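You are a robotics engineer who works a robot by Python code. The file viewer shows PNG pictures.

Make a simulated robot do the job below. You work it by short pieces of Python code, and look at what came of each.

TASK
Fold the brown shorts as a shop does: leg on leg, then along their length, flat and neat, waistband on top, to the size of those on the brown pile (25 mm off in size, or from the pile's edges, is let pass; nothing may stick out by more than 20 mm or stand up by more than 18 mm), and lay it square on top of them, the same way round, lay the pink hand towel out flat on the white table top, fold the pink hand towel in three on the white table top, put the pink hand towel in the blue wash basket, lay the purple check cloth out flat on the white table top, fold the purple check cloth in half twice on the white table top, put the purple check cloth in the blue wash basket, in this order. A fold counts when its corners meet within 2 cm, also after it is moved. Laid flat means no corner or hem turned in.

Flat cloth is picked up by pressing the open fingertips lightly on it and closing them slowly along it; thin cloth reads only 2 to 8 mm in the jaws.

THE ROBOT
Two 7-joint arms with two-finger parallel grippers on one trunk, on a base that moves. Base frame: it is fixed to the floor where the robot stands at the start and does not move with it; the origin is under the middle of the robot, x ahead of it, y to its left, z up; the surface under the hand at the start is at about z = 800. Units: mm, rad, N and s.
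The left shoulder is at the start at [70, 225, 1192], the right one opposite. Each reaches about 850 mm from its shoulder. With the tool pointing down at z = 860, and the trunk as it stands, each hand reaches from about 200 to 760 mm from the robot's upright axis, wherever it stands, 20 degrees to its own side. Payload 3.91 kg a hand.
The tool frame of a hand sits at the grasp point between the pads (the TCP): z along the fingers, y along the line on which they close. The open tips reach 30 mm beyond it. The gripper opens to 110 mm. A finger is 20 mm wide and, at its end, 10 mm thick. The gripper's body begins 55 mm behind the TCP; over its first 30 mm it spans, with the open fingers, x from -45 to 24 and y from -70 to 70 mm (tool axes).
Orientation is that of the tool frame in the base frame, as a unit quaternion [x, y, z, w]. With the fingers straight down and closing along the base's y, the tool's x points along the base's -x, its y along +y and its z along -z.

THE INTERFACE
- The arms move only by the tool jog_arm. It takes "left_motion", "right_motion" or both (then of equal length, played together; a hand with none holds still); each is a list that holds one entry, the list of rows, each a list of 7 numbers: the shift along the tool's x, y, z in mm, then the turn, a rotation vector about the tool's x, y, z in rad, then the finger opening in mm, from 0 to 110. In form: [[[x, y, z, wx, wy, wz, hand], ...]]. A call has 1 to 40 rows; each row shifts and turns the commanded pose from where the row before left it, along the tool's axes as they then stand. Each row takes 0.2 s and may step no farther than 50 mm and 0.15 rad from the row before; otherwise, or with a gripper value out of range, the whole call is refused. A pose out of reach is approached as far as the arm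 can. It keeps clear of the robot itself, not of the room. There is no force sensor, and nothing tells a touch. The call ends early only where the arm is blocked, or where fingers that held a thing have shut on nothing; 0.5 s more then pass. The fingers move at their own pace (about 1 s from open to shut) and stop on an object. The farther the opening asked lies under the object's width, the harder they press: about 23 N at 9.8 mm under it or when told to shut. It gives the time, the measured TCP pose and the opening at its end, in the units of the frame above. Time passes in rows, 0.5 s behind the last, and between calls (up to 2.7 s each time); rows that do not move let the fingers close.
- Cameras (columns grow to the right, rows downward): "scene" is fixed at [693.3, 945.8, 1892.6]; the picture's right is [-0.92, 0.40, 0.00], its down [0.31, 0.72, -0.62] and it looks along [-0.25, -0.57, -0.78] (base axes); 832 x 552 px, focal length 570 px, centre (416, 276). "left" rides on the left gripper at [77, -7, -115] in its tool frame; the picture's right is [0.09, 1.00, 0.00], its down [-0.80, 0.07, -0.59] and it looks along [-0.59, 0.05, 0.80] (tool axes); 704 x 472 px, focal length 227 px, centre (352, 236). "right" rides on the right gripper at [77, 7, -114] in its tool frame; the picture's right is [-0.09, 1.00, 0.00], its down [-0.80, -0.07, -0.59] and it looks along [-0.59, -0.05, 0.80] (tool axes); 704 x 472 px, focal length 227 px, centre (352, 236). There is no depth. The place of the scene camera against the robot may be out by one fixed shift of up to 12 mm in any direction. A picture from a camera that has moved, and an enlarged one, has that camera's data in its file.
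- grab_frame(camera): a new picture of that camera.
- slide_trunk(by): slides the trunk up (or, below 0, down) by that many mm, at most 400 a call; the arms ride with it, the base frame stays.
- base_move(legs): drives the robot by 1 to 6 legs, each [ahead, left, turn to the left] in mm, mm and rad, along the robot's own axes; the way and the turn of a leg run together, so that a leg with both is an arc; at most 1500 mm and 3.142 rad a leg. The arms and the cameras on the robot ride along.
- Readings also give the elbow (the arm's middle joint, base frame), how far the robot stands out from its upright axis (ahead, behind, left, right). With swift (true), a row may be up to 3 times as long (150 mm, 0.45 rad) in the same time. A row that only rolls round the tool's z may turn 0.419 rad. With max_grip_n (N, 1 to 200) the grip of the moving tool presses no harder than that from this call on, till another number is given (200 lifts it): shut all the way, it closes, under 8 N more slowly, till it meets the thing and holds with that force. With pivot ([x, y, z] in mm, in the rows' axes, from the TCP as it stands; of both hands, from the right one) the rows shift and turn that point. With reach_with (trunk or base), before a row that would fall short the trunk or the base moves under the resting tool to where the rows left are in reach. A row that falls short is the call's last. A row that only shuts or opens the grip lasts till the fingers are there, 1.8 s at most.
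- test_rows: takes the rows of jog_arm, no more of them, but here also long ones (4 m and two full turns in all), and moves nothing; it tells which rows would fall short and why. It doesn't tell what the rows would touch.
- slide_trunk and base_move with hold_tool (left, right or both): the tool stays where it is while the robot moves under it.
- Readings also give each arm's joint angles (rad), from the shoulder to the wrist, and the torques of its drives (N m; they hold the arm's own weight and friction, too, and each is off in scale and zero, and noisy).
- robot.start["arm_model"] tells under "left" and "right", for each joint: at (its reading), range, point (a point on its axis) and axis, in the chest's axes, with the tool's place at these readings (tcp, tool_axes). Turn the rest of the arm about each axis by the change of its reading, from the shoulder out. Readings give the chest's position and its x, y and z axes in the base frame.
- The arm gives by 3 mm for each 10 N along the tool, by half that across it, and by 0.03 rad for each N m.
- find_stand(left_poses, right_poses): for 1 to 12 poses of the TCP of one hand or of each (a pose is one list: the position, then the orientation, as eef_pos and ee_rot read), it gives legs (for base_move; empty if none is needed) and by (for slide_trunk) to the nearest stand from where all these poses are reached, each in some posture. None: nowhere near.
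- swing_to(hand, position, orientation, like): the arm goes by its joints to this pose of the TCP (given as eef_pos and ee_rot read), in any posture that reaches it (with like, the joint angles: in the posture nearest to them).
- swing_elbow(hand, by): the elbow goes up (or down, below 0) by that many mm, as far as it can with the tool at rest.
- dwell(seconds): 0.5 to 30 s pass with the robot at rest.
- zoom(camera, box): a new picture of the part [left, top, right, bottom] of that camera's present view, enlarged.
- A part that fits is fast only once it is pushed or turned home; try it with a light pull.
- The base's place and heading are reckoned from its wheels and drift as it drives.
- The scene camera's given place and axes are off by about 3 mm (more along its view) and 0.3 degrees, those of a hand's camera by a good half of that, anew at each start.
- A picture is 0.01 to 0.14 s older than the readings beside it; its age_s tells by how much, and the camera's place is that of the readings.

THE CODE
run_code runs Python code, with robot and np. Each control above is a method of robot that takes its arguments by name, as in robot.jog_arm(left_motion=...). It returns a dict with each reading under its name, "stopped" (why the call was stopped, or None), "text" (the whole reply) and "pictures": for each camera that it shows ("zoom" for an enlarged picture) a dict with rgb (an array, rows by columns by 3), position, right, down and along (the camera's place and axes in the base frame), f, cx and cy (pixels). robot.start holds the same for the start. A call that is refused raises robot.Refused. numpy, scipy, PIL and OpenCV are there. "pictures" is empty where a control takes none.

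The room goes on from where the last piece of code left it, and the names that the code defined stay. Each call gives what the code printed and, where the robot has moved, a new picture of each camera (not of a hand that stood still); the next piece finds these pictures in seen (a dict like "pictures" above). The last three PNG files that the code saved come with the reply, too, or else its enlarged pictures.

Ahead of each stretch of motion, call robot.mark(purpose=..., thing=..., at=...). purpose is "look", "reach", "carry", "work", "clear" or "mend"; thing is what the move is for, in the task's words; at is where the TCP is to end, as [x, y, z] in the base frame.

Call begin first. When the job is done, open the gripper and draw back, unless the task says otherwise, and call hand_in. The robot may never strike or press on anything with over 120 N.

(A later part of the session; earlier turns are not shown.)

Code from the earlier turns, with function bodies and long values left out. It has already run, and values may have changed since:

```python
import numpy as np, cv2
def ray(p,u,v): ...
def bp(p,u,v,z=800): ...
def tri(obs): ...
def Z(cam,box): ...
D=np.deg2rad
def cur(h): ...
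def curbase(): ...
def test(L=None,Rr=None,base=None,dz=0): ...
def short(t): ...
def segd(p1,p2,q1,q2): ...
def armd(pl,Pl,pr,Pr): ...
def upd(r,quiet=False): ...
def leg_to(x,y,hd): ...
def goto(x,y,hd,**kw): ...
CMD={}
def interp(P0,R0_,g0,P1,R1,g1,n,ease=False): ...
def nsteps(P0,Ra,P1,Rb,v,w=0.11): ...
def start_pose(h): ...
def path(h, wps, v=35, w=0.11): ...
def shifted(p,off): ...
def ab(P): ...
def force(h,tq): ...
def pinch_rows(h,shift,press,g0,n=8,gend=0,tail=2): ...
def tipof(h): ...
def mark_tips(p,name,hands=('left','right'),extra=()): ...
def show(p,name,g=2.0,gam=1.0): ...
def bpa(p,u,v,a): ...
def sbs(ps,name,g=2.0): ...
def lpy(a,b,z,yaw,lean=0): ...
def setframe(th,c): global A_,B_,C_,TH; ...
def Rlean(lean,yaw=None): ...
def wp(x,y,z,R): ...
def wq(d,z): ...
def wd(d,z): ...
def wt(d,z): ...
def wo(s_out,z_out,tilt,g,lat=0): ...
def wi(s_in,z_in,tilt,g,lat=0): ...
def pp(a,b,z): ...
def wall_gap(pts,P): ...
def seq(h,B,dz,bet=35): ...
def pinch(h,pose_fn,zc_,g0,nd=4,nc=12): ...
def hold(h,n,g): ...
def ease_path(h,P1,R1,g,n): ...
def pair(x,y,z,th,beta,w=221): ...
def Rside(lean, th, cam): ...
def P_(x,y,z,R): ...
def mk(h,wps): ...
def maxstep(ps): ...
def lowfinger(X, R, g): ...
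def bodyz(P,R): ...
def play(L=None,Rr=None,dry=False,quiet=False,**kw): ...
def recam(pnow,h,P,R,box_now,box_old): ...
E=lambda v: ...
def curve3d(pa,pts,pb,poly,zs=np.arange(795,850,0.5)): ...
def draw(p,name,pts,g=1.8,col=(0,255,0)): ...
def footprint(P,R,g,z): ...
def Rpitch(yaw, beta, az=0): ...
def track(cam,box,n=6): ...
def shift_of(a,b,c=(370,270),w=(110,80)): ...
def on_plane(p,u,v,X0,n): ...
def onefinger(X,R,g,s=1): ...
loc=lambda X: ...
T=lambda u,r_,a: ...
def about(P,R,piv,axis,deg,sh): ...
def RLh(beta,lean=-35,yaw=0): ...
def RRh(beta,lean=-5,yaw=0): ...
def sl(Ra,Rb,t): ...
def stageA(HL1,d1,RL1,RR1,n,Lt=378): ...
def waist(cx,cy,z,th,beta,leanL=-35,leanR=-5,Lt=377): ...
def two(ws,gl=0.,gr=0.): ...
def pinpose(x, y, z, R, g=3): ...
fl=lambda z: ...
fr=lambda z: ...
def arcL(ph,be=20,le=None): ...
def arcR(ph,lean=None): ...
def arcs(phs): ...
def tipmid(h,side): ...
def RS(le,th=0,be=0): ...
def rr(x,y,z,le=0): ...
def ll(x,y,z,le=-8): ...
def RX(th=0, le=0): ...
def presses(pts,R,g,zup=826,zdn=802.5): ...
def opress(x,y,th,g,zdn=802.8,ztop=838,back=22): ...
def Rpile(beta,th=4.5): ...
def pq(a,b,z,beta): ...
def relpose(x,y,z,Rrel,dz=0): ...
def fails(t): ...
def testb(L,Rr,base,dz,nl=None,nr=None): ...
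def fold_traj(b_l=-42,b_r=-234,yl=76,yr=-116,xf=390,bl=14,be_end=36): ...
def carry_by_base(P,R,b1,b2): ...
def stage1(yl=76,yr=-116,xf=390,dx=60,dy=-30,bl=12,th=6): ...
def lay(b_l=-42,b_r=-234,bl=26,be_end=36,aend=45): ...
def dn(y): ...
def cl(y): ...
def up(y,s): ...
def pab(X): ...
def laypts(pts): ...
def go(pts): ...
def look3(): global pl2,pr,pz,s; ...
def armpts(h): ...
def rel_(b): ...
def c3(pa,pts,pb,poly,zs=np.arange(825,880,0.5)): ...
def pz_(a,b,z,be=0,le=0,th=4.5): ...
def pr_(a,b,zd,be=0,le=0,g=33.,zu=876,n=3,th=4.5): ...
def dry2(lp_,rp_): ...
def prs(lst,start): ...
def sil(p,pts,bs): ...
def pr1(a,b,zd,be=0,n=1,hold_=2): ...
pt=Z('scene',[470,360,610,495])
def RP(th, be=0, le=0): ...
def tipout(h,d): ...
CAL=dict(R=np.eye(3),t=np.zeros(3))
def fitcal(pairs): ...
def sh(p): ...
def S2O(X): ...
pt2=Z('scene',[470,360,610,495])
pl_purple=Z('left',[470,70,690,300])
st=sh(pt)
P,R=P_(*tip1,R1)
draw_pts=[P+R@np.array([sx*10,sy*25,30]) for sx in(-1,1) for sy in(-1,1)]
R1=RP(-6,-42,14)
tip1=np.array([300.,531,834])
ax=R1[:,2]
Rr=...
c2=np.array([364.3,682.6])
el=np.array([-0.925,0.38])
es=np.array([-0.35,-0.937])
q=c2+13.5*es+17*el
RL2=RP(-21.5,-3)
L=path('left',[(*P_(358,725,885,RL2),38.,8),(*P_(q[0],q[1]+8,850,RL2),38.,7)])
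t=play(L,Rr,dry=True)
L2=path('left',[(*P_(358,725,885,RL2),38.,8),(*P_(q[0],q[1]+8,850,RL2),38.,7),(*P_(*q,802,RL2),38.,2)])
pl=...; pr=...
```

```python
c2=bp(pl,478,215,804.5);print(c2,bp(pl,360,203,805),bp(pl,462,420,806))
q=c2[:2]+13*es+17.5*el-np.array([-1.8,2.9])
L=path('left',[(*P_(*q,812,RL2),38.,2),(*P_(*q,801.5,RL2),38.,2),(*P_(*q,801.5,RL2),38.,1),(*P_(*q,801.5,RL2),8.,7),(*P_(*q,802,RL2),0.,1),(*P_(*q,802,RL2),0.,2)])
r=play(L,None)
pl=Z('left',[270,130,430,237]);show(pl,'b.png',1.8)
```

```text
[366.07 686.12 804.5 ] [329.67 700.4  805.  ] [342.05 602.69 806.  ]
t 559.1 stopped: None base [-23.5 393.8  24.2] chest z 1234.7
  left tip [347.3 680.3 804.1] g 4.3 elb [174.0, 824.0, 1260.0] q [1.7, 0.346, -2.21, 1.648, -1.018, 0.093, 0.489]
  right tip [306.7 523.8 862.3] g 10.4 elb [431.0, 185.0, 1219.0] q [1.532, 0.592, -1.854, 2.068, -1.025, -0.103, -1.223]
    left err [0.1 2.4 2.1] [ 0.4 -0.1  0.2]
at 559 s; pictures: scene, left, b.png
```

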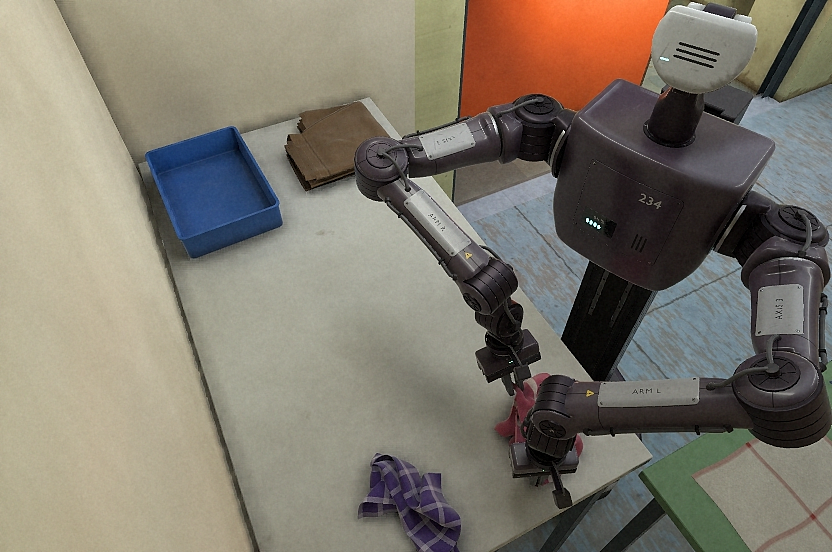

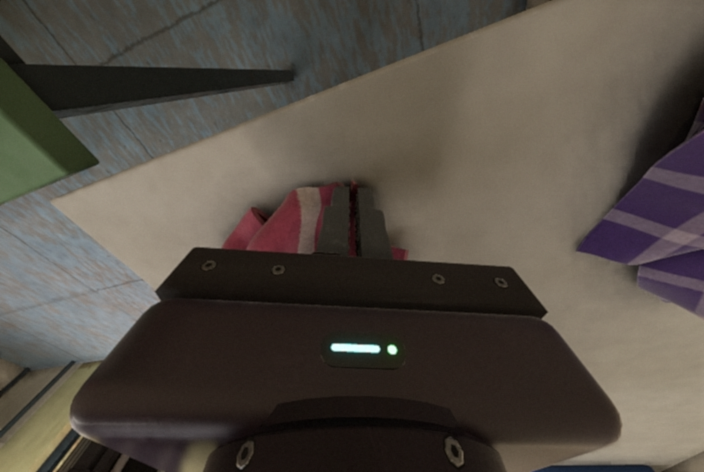

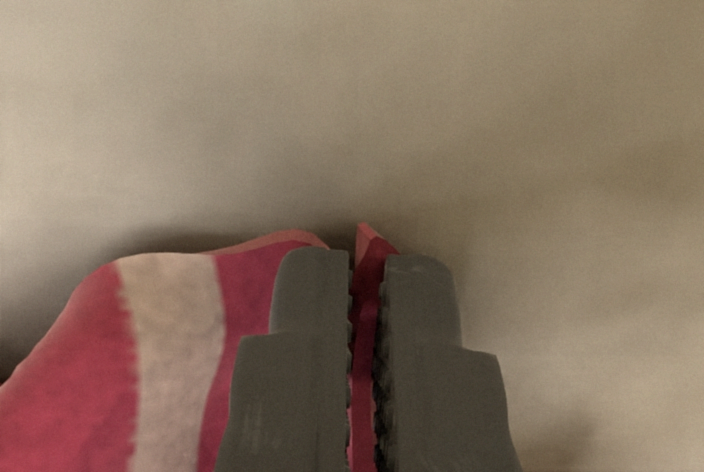

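```python
def duo(cx,cy,z,th,w,be=0,le=0):
    n=np.array([-np.sin(D(th)),np.cos(D(th))]);c=np.array([cx,cy])
    return P_(*(c+n*w/2),z,RP(th,be,-le)),P_(*(c-n*w/2),z,RP(th,be,le))
def duopath(wps,g=0.):
    Lw=[];Rw=[]
    for w in wps:
        a,b=duo(*w[:-1]);Lw.append((*a,g,w[-1]));Rw.append((*b,g,w[-1]))
    return path('left',Lw),path('right',Rw)
def run(L,Rr=None,quiet=False,**kw):
    if L is not None and Rr is not None:
        n=max(len(L),len(Rr));L=L+[L[-1]]*(n-len(L));Rr=Rr+[Rr[-1]]*(n-len(Rr))
    t=play(L,Rr,dry=True);assert 'every row' in t,t
    return play(L,Rr,quiet=quiet,**kw)
L,Rr=duopath([(330,598,900,-6,180,0,0,5),(350,570,1060,14,208,0,0,7)])
robot.mark(purpose='work',thing='pink hand towel',at=list(L[-1][0]))
r=run(L,Rr)
pt2=Z('scene',[420,300,620,500]);show(pt2,'a.png',1.3)
pr=Z('right',[200,0,500,250]);show(pr,'b.png',1.6)
pl=Z('left',[200,90,470,271]);show(pl,'c.png',1.6)
```

```text
t 562.1 stopped: None base [-23.5 393.8  24.2] chest z 1233.8
  left tip [ 324.1  674.1 1060. ] g 3.6 elb [79.0, 835.0, 1408.0] q [2.309, 0.527, -2.039, 1.97, -1.265, 0.545, 1.199]
  right tip [ 374.3  472.  1060.1] g 10.4 elb [370.0, 180.0, 1414.0] q [2.33, 0.515, -1.984, 2.084, -1.234, 0.557, -1.433]
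    left err [-0.8  3.2  0. ] [ 0.  -0.2 -0.1]
    right err [-0.9  2.9  0.1] [ 0.1  0.1 -0.2]
at 563 s; pictures: scene, right, left, a.png, b.png, c.png
```

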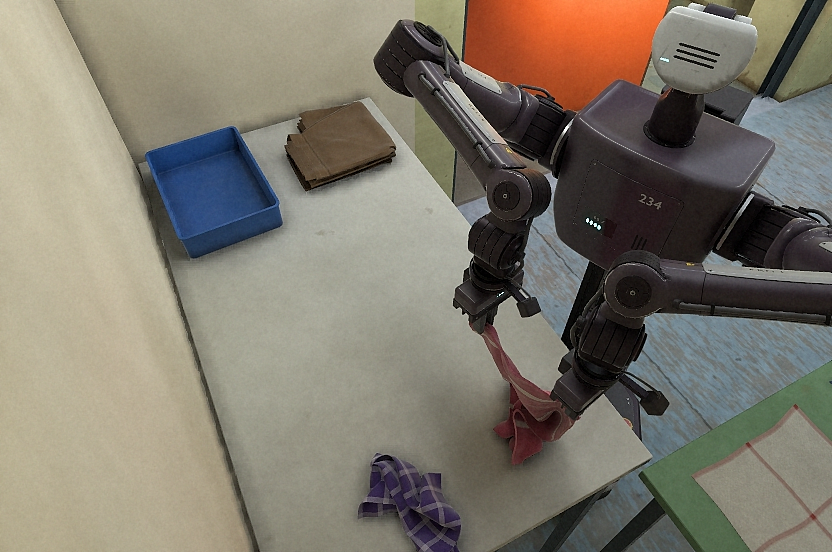

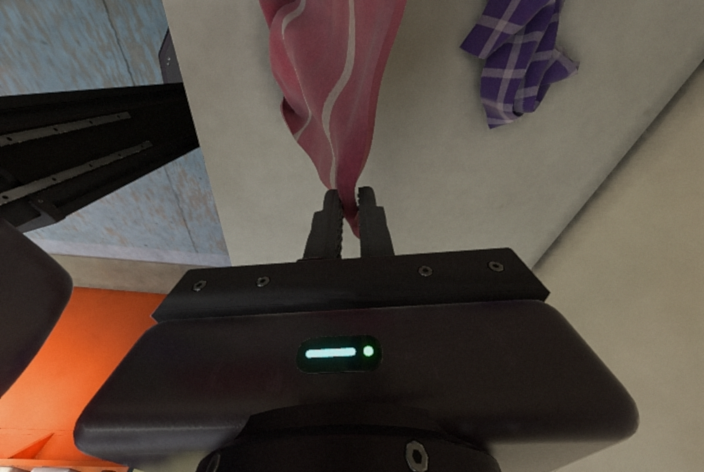

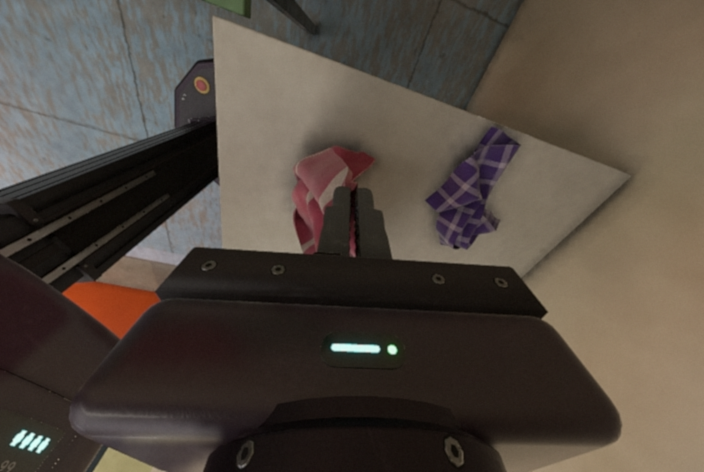

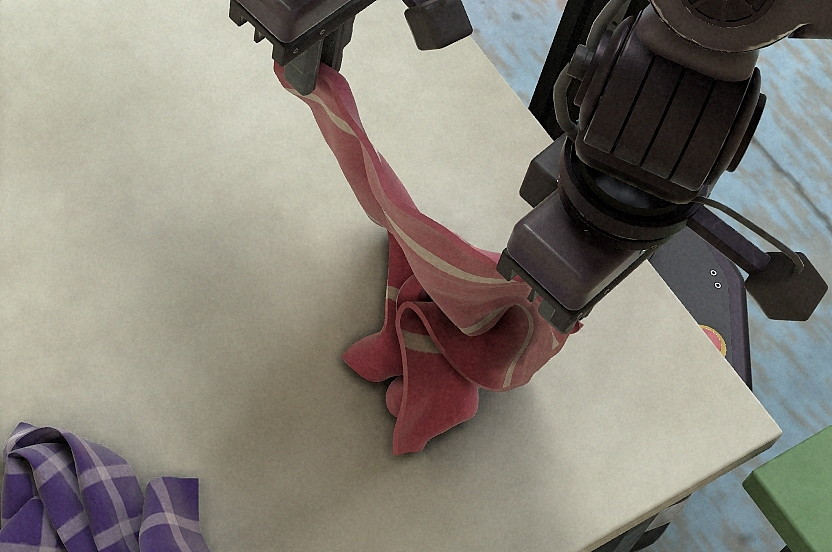

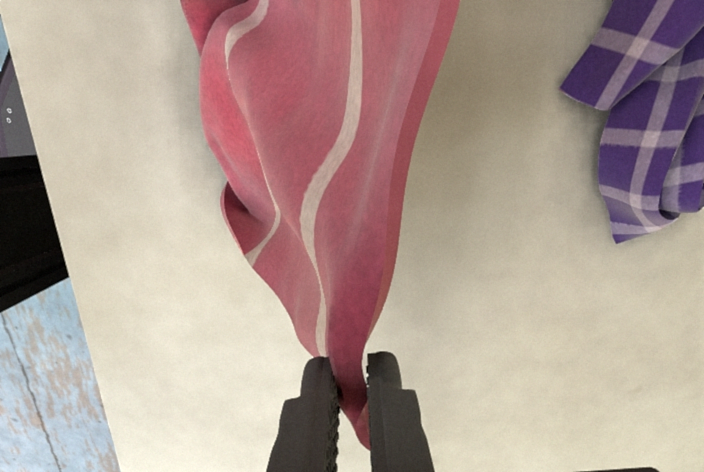

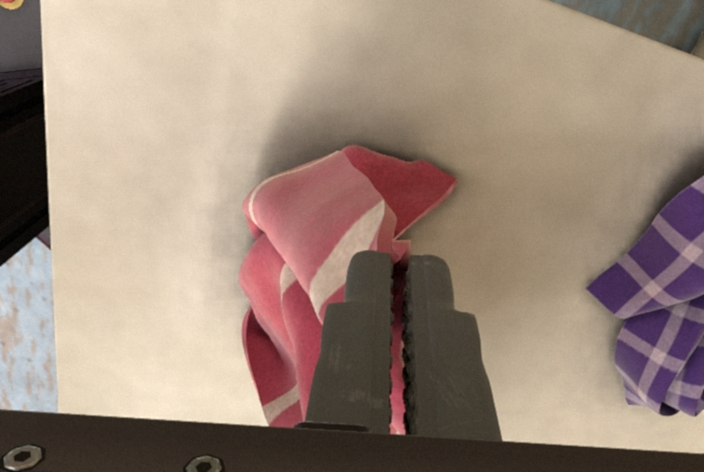

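```python
st=sh(pt2)
prf=robot.grab_frame(camera='right')['pictures']['right']
# top edge as seen from the right hand, cut with the upright plane through both grips
A=tipof('left') if False else cur('left')[0]+30*cur('left')[1][:,2];B=cur('right')[0]+30*cur('right')[1][:,2]
poly=[(300,95),(330,120),(360,175),(388,228),(410,268),(435,300),(465,333),(490,318),(520,300)]
curve3d(pr,[(372,330),(385,280),(395,210),(410,140),(430,70),(445,10)],st,poly,zs=np.arange(930,1080,.5))
print(A,B)
pt3=Z('scene',[470,310,590,430]);show(pt3,'a.png',1.5)
```

```text
(372, 330) [ 377.6  489.2 1051. ] 0.3
(385, 280) [ 377.9  510.1 1060.5] 0.2
(395, 210) [ 377.5  529.8 1055.5] 0.4
(410, 140) [ 378.3  547.7 1054. ] 0.4
(430, 70) [ 380.   563.3 1054.5] 0.3
(445, 10) [ 380.9  574.9 1054. ] 0.3
[ 324.08  674.11 1060.  ] [ 374.25  472.04 1060.1 ]
at 563 s; pictures: a.png
```

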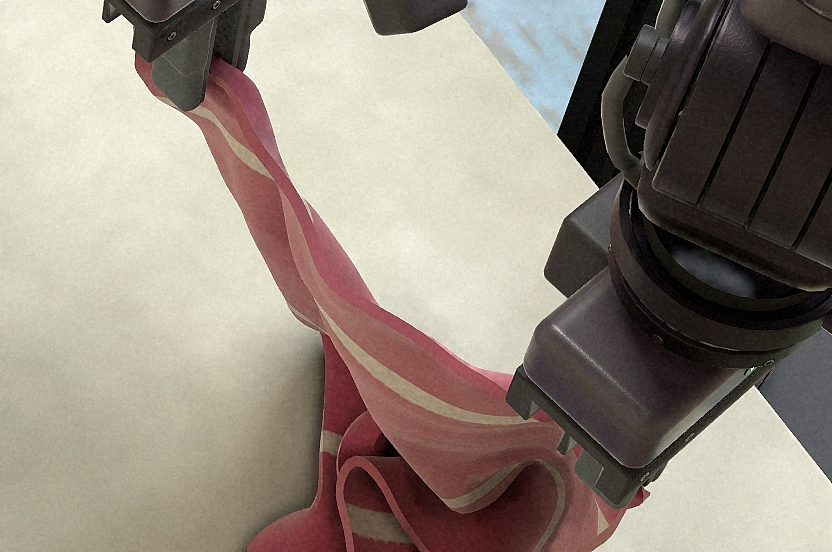

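```python
st=sh(pt3)
poly=[(215,62),(245,95),(265,150),(295,205),(315,262),(340,290),(390,325),(450,358),(510,395)]
curve3d(pr,[(365,345),(380,290),(392,210),(405,140),(425,70),(445,5)],st,poly,zs=np.arange(960,1090,.5))
n=np.cross(A-B,[0,0,1]);n/=np.linalg.norm(n)
def onpl(p,u,v,P0,n):
    o,d=ray(p,u,v);return o+d*((P0-o)@n)/(d@n)
print([onpl(st,*q,A,n).round(0) for q in poly])
```

```text
(365, 345) [ 372.6  499.1 1089.5] 4.3
(380, 290) [ 374.   514.9 1089.5] 0.9
(392, 210) [ 374.   532.9 1082.5] 0.2
(405, 140) [ 374.5  547.5 1079. ] 0.1
(425, 70) [ 376.5  561.  1075. ] 0.2
(445, 5) [ 377.9  571.4 1077.5] 0.2
[array([ 372.,  482., 1086.]), array([ 368.,  498., 1083.]), array([ 365.,  511., 1062.]), array([ 360.,  529., 1047.]), array([ 357.,  543., 1024.]), array([ 353.,  556., 1021.]), array([ 348.,  580., 1029.]), array([ 341.,  606., 1043.]), array([ 335.,  631., 1054.])]
at 563 s; pictures: none, as the robot has not moved
```

```python
L,Rr=duopath([(355,565,1085,22,219,6,0,3)])
robot.mark(purpose='work',thing='pink hand towel',at=[315,666,1315])
run(L,Rr,quiet=True)
upd(robot.slide_trunk(by=200));CMD.clear()
pr=Z('right',[200,0,500,250]);show(pr,'b.png',1.6)
pl=Z('left',[200,90,470,271]);show(pl,'c.png',1.6)
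```

```text
t 567.3 stopped: None base [-23.5 393.8  24.2] chest z 1432.9
  left tip [ 313.3  669.5 1284. ] g 3.6 elb [51.0, 835.0, 1626.0] q [2.428, 0.567, -2.033, 2.089, -1.232, 0.527, 1.424]
  right tip [ 394.5  466.3 1284.9] g 10.4 elb [356.0, 163.0, 1626.0] q [2.416, 0.55, -1.991, 2.107, -1.255, 0.525, -1.595]
at 568 s; pictures: scene, right, left, b.png, c.png
```

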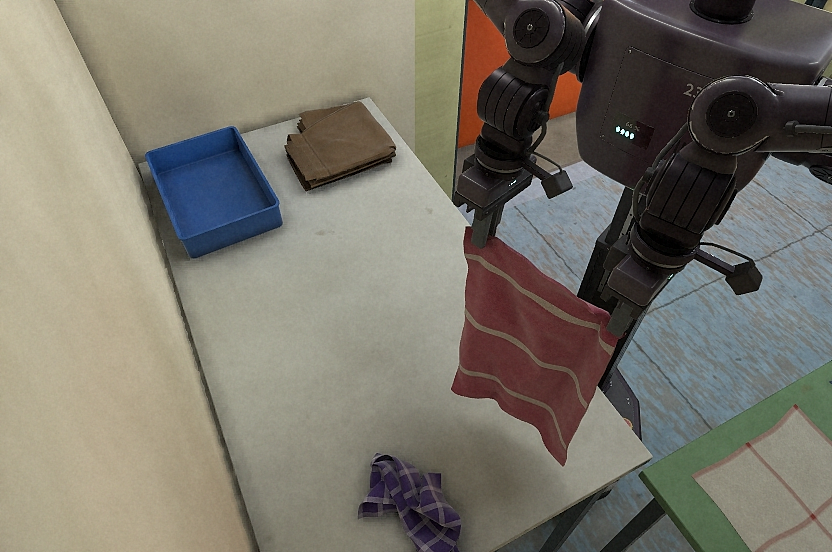

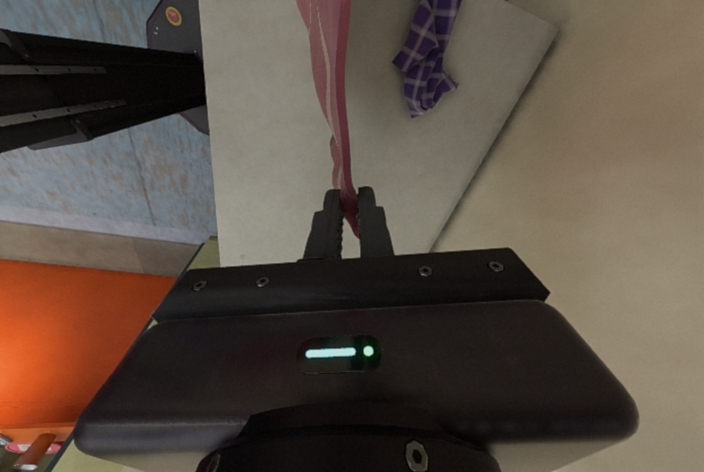

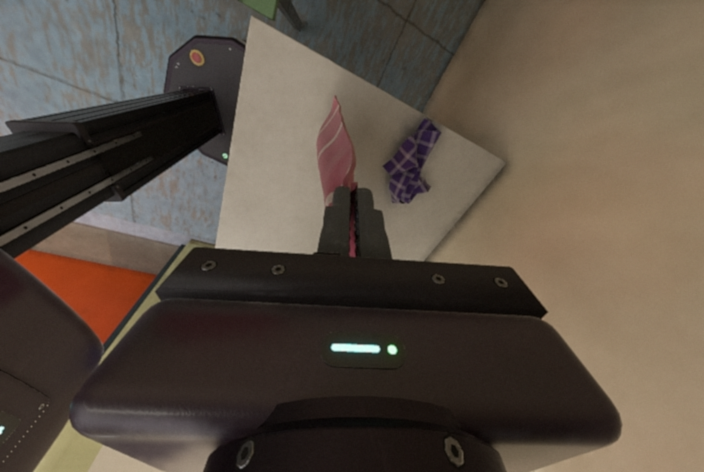

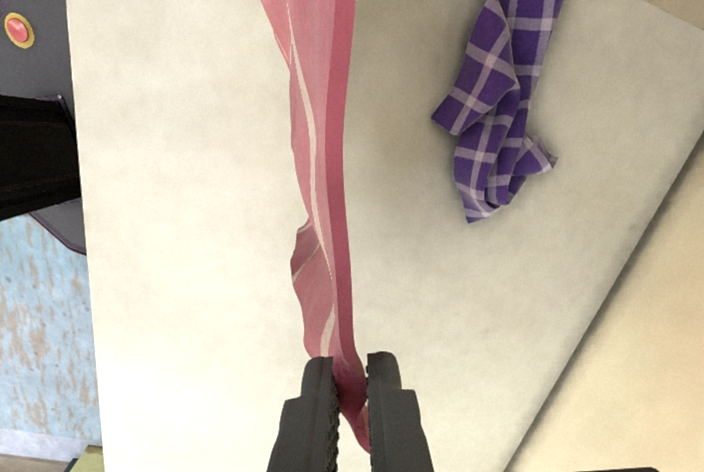

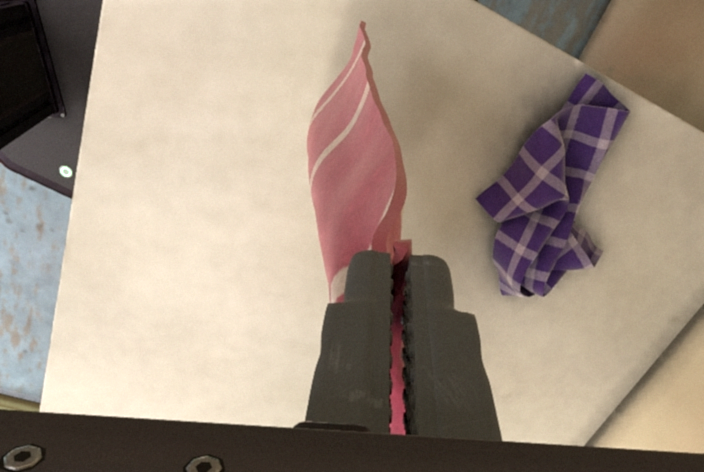

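```python
pt2=Z('scene',[400,210,680,480]);show(pt2,'a.png',1.5);st=sh(pt2)
sf=sh(robot.grab_frame(camera='scene')['pictures']['scene'])
print(tri([(sf,564,465),(pl,362,22)]))
A=cur('left')[0]+30*cur('left')[1][:,2];B=cur('right')[0]+30*cur('right')[1][:,2];n=np.cross(A-B,[0,0,1]);n/=np.linalg.norm(n)
for q in [(564,465),(452,390),(467,228),(464,255),(465,310),(459,371),(615,350),(586,405),(567,445)]: print(q,onpl(sf,*q,A,n).round(0))
print([S2O(x).round(0) for x in [(102,743),(189,-610),(855,600),(595,-145),(843,-119),(879,-490),(635,-510),(590,515)]])
```

```text
(array([312.89, 696.94, 884.1 ]), [np.float64(0.1), np.float64(0.1)])
(564, 465) [304. 692. 862.]
(452, 390) [403. 445. 807.]
(467, 228) [ 404.  442. 1298.]
(464, 255) [ 404.  442. 1238.]
(465, 310) [ 399.  454. 1107.]
(459, 371) [398. 457. 902.]
(615, 350) [ 309.  679. 1249.]
(586, 405) [ 310.  679. 1088.]
(567, 445) [309. 681. 936.]
[array([115., 739.,   0.]), array([ 152., -617.,    0.]), array([862., 568.,   0.]), array([ 575., -167.,    0.]), array([ 824., -150.,    0.]), array([ 846., -522.,    0.]), array([ 602., -533.,    0.]), array([594., 493.,   0.])]
at 571 s; pictures: a.png
```

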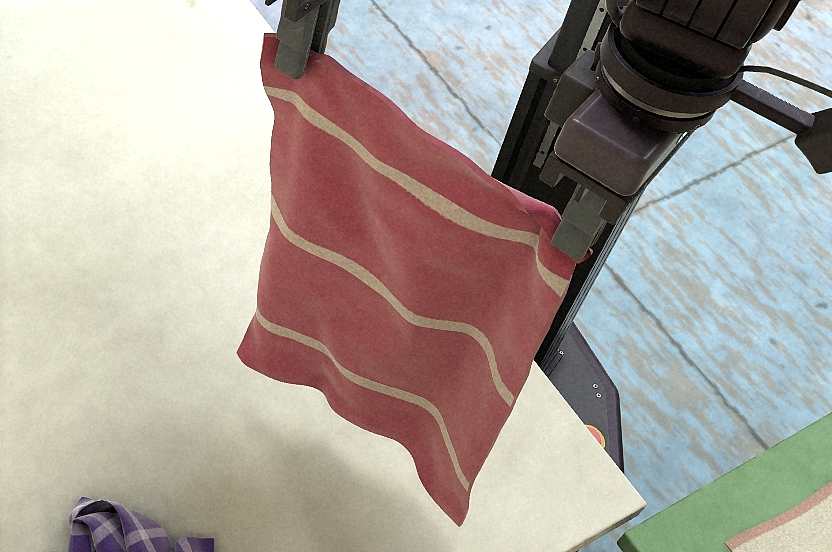

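```python
def duoq(wps,g=0):
    Lq=[];Rq=[]
    for w in wps:
        a,b=duo(*w);Lq.append((*a,g));Rq.append((*b,g))
    return Lq,Rq
TH0=1.6
def towel_lay(cy,x0,be0,be1,w=221):
    pts=[(x0+5,1215,be0),(x0-25,1188,be0),(x0-100,1120,be0),(x0-250,970,(be0+be1)/2),(x0-400,815,be1)]
    return [(x,cy+(x-400)*np.tan(D(TH0)),z,TH0,w,be) for x,z,be in pts]
for bx in (-50,-80):
  for dz in (0,-70,-130):
    for be0,be1 in ((20,10),(32,18)):
        Lq,Rq=duoq(towel_lay(160,630,be0,be1))
        print(bx,dz,be0,be1,fails(test(Lq,Rq,base=(bx,150,TH0),dz=dz)))
```

```text
-50 0 20 10 {}
-50 0 32 18 {}
-50 -70 20 10 {}
-50 -70 32 18 {}
-50 -130 20 10 {}
-50 -130 32 18 {}
-80 0 20 10 {}
-80 0 32 18 {}
-80 -70 20 10 {}
-80 -70 32 18 {}
-80 -130 20 10 {}
-80 -130 32 18 {}
at 571 s; pictures: scene
```

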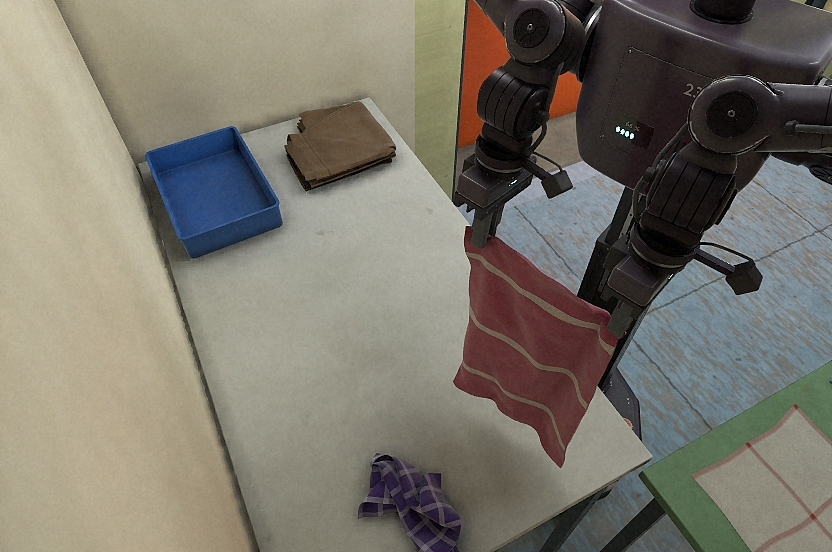

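```python
robot.mark(purpose='carry',thing='pink hand towel',at=[218,265,845])
goto(-55,150,TH0);CMD.clear()
cy=160.
def tw(x,z,be,n,w=222): return (x,cy+(x-400)*np.tan(D(TH0)),z,TH0,w,be,0,n)
L,Rr=duopath([tw(480,1270,14,3),tw(600,1240,22,4),tw(645,1218,24,3),tw(645,1212,24,2)])
r=run(L,Rr)
pt2=Z('scene',[230,100,560,420]);show(pt2,'a.png',1.5)
pl=Z('left',[200,40,470,221]);show(pl,'c.png',1.6)
```

```text
t 573.5 stopped: None base [-56.8 145.4   1.7] chest z 1432.9
  left tip [ 360.8  269.7 1285.8] g 3.2 elb [182.0, 526.0, 1626.0] q [2.431, 0.569, -2.032, 2.091, -1.234, 0.524, 1.429]
  right tip [ 357.8   50.7 1286.1] g 10.4 elb [206.0, -212.0, 1626.0] q [2.417, 0.55, -1.991, 2.105, -1.257, 0.527, -1.599]
t 577.2 stopped: None base [-56.8 145.6   1.7] chest z 1432.7
  left tip [ 641.6  281.1 1212.6] g 3.2 elb [281.0, 438.9, 1541.0] q [1.983, 0.246, -2.166, 1.183, -1.002, 0.204, 0.998]
  right tip [ 648.2   57.9 1212.7] g 10.4 elb [296.0, -116.0, 1548.0] q [2.011, 0.213, -2.224, 1.189, -0.963, 0.239, -2.094]
    left err [-0.3  3.4  0.6] [-0.1 -0.  -0.2]
    right err [0.1 2.1 0.7] [-0.1 -0.1 -0. ]
at 578 s; pictures: scene, right, left, a.png, c.png
```

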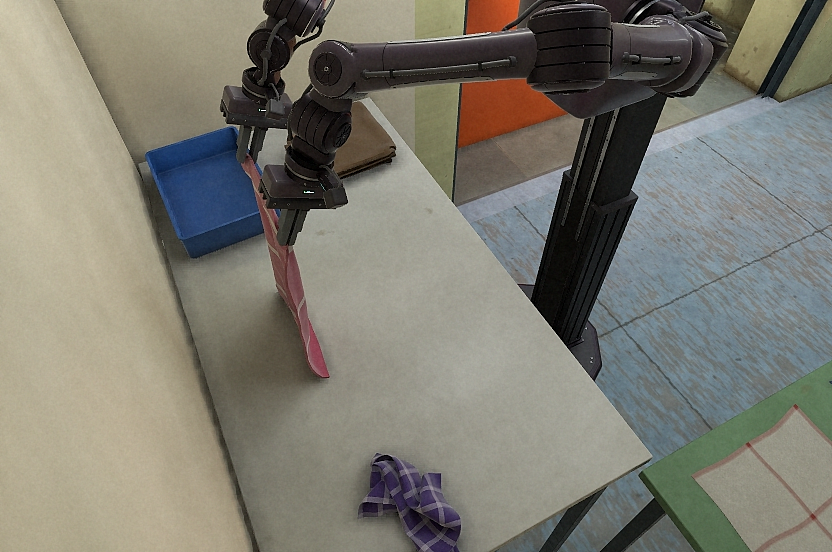

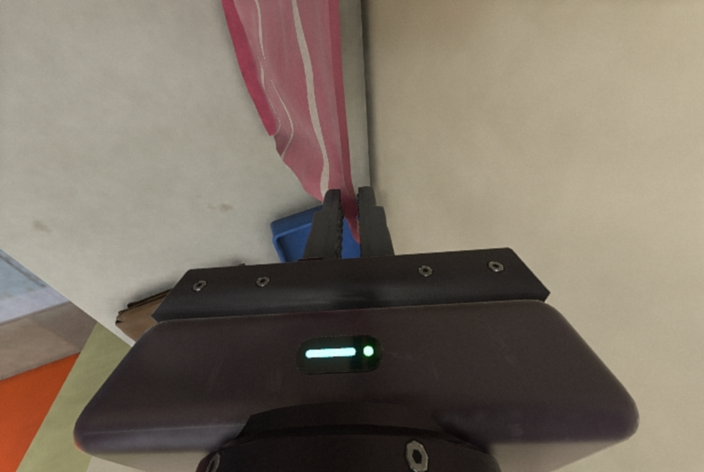

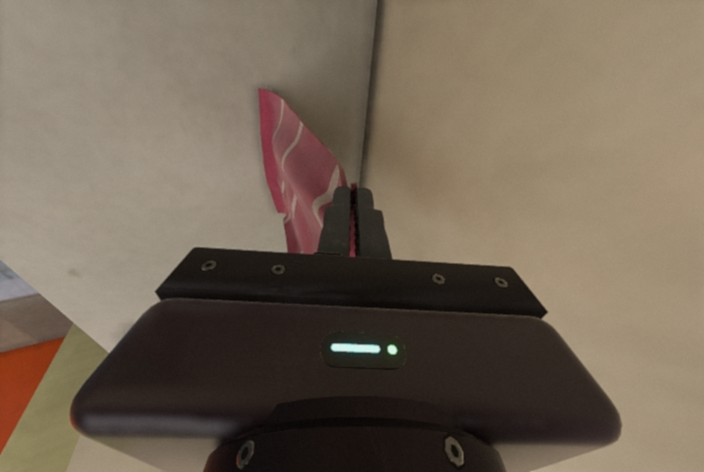

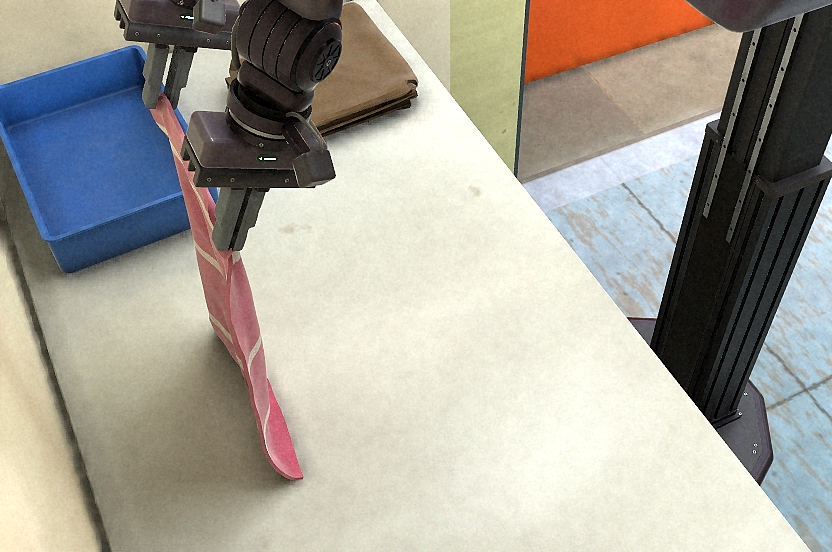

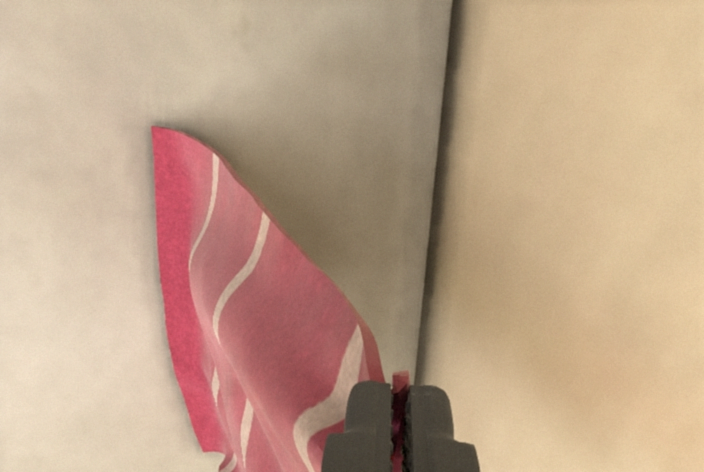

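```python
robot.mark(purpose='carry',thing='pink hand towel',at=[208,265,845])
L,Rr=duopath([tw(665,1250,28,3),tw(668,1250,28,2),tw(650,1232,28,2),tw(605,1208,27,3),tw(540,1145,24,4)])
r=run(L,Rr)
pt2=Z('scene',[230,180,440,400]);show(pt2,'a.png',1.5)
pl=Z('left',[200,40,470,221]);show(pl,'c.png',1.6)
```

```text
t 582.1 stopped: None base [-56.8 145.6   1.7] chest z 1432.2
  left tip [ 537.   278.5 1145.3] g 3.2 elb [266.0, 493.0, 1533.0] q [1.979, 0.433, -2.169, 1.688, -0.969, -0.08, 1.236]
  right tip [ 543.6   55.6 1144.7] g 10.4 elb [287.0, -174.0, 1532.0] q [1.97, 0.417, -2.161, 1.677, -0.977, -0.082, -1.901]
    left err [0.1 3.6 0.3] [-0.  -0.   0.1]
    right err [ 0.5  2.6 -0.3] [-0.  -0.   0.1]
at 583 s; pictures: scene, right, left, a.png, c.png
```

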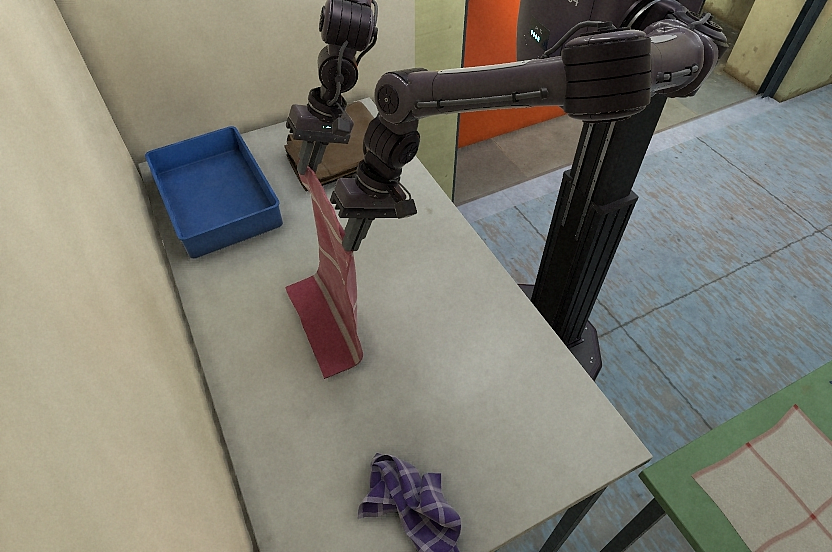

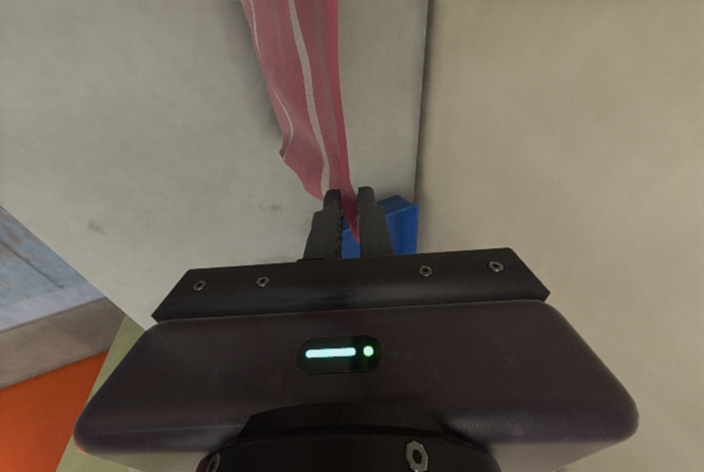

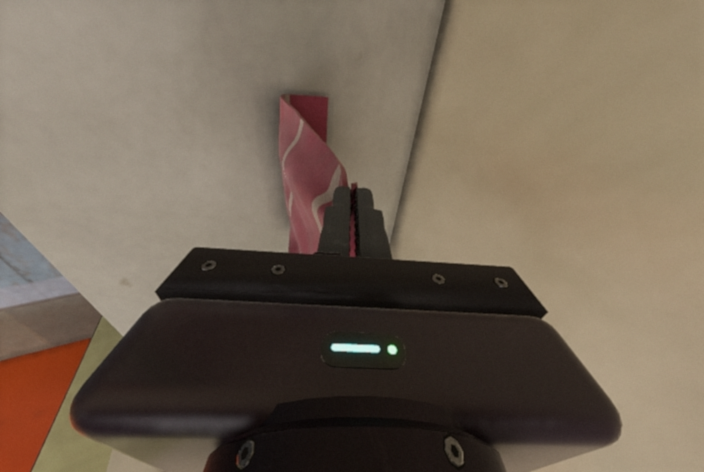

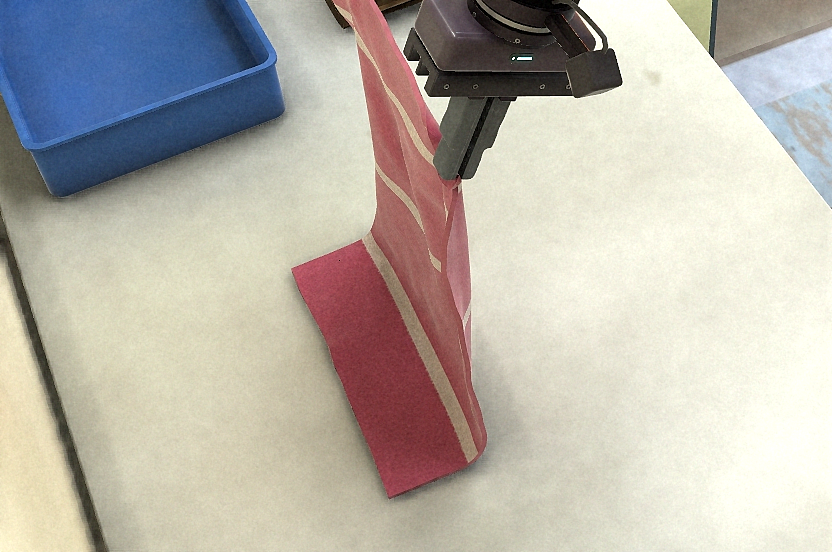

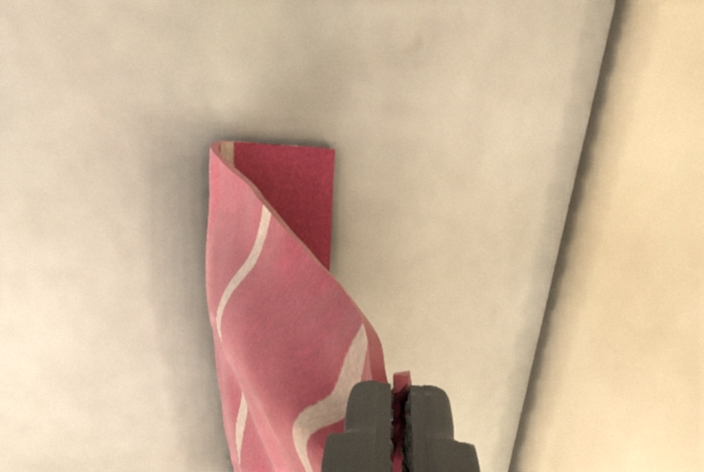

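```python
fx=bp(pl,333,149,804);print(fx)
x1=fx[0]-440
L,Rr=duopath([tw(400,1012,18,6),tw(x1+60,880,14,6),tw(x1+15,836,14,3),tw(x1,822,14,2)])
r=run(L,Rr)
pt2=Z('scene',[270,200,520,390]);show(pt2,'a.png',1.5)
pl=Z('left',[230,90,640,271]);show(pl,'b.png',1.6)
pr=Z('right',[230,90,640,271]);show(pr,'c.png',1.6)
```

```text
[634.52 310.78 804.  ]
t 587.6 stopped: None base [-56.8 145.6   1.7] chest z 1433.0
  left tip [191.6 266.6 822.2] g 3.2 elb [219.0, 516.0, 1272.0] q [0.974, 0.52, -2.255, 1.836, -0.496, -0.944, 1.028]
  right tip [198.5  45.7 822.3] g 10.4 elb [243.0, -197.0, 1272.0] q [0.984, 0.492, -2.267, 1.829, -0.518, -0.946, -2.077]
    left err [0.2 1.4 0.2] [-0.2  0.1  0.3]
    right err [0.8 2.4 0.3] [-0.  -0.1  0. ]
at 588 s; pictures: scene, right, left, a.png, b.png, c.png
```

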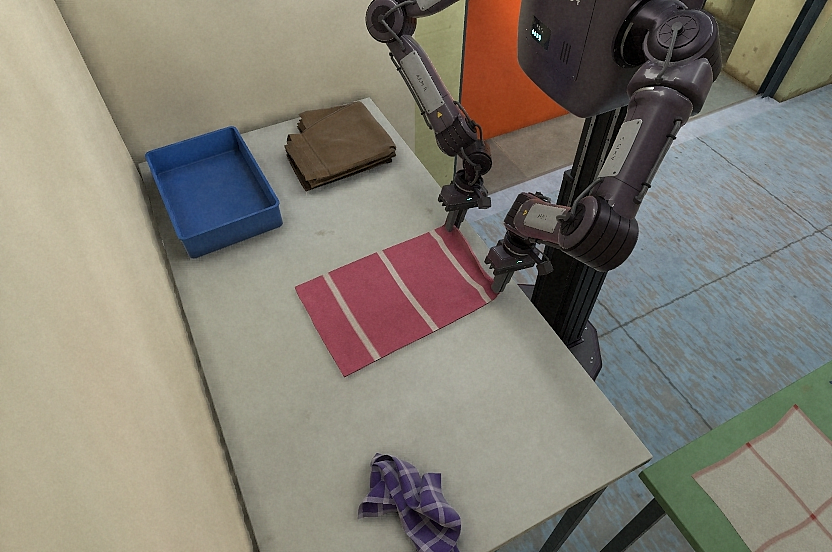

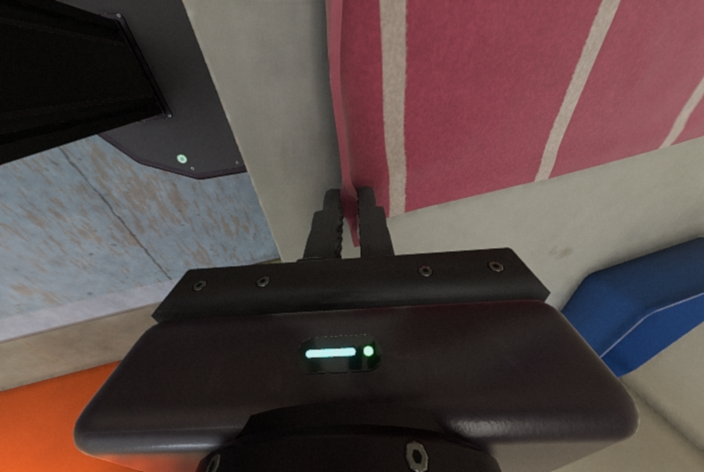

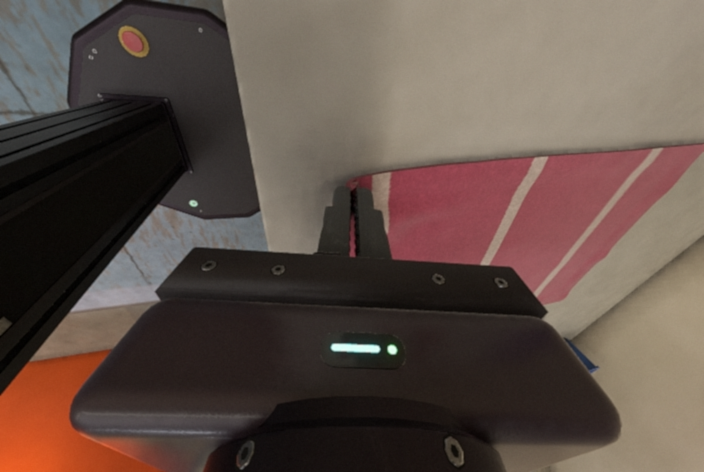

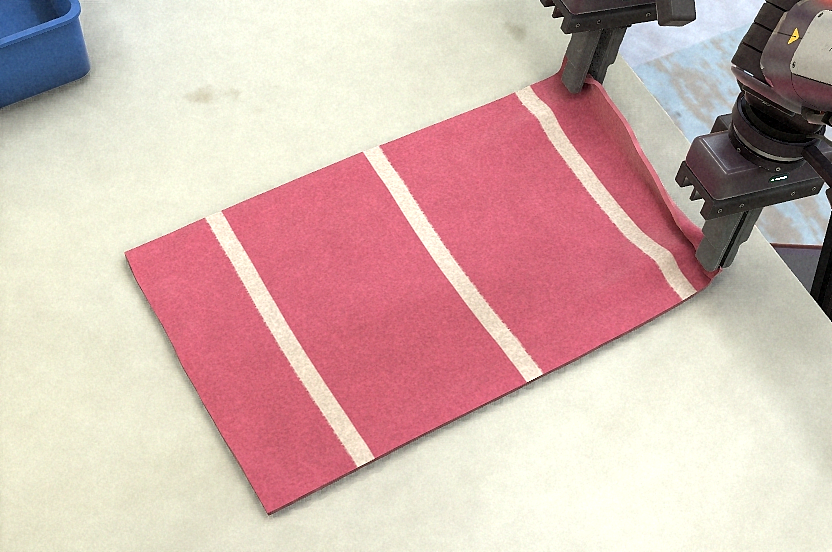

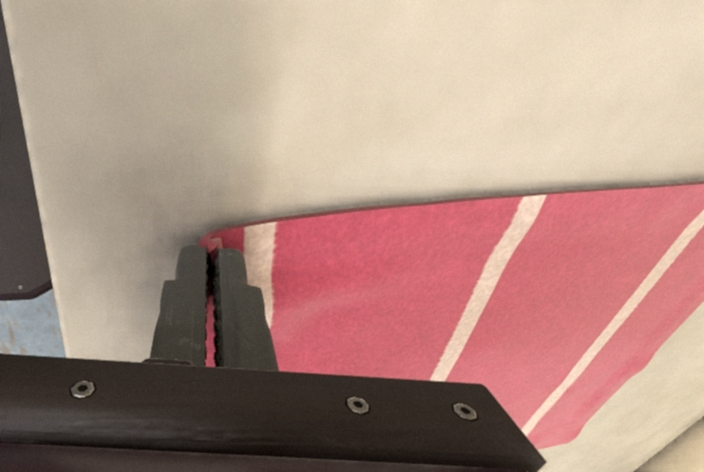

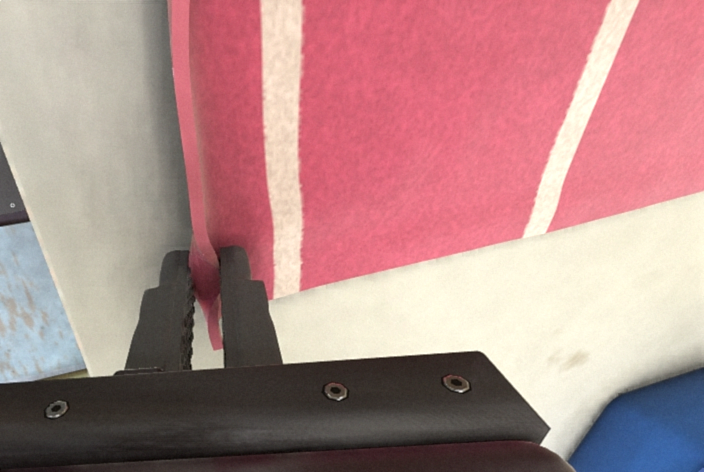

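```python
robot.mark(purpose='clear',thing='pink hand towel',at=[x1,265,930])
def twg(x,z,be,g,n,w=222):
    a,b=duo(x,cy+(x-400)*np.tan(D(TH0)),z,TH0,w,be);return (*a,g,n),(*b,g,n)
ws=[twg(x1-2,820,14,30.,2),twg(x1-8,822,14,52.,2),twg(x1-14,850,10,52.,2),twg(x1-4,895,2,44.,3)]
r=run(path('left',[w[0] for w in ws]),path('right',[w[1] for w in ws]))
pt2=Z('scene',[270,200,520,390]);show(pt2,'a.png',1.5)
pl=Z('left',[230,90,640,271]);show(pl,'b.png',1.6)
pr=Z('right',[230,60,640,271]);show(pr,'c.png',1.6)
```

```text
t 590.5 stopped: None base [-56.8 145.6   1.7] chest z 1433.4
  left tip [187.4 266.9 893.9] g 44.3 elb [219.0, 538.9, 1297.0] q [1.037, 0.618, -1.993, 2.004, -1.025, -0.73, 1.281]
  right tip [194.6  45.8 894.8] g 44.3 elb [246.0, -222.0, 1299.0] q [1.058, 0.593, -2.011, 1.998, -1.026, -0.714, -1.833]
    left err [-0.1  1.7 -1.1] [ 0.1 -0.2  0. ]
    right err [ 0.9  2.6 -0.2] [-0.1 -0.  -0.1]
at 590 s; pictures: scene, right, left, a.png, b.png, c.png
```

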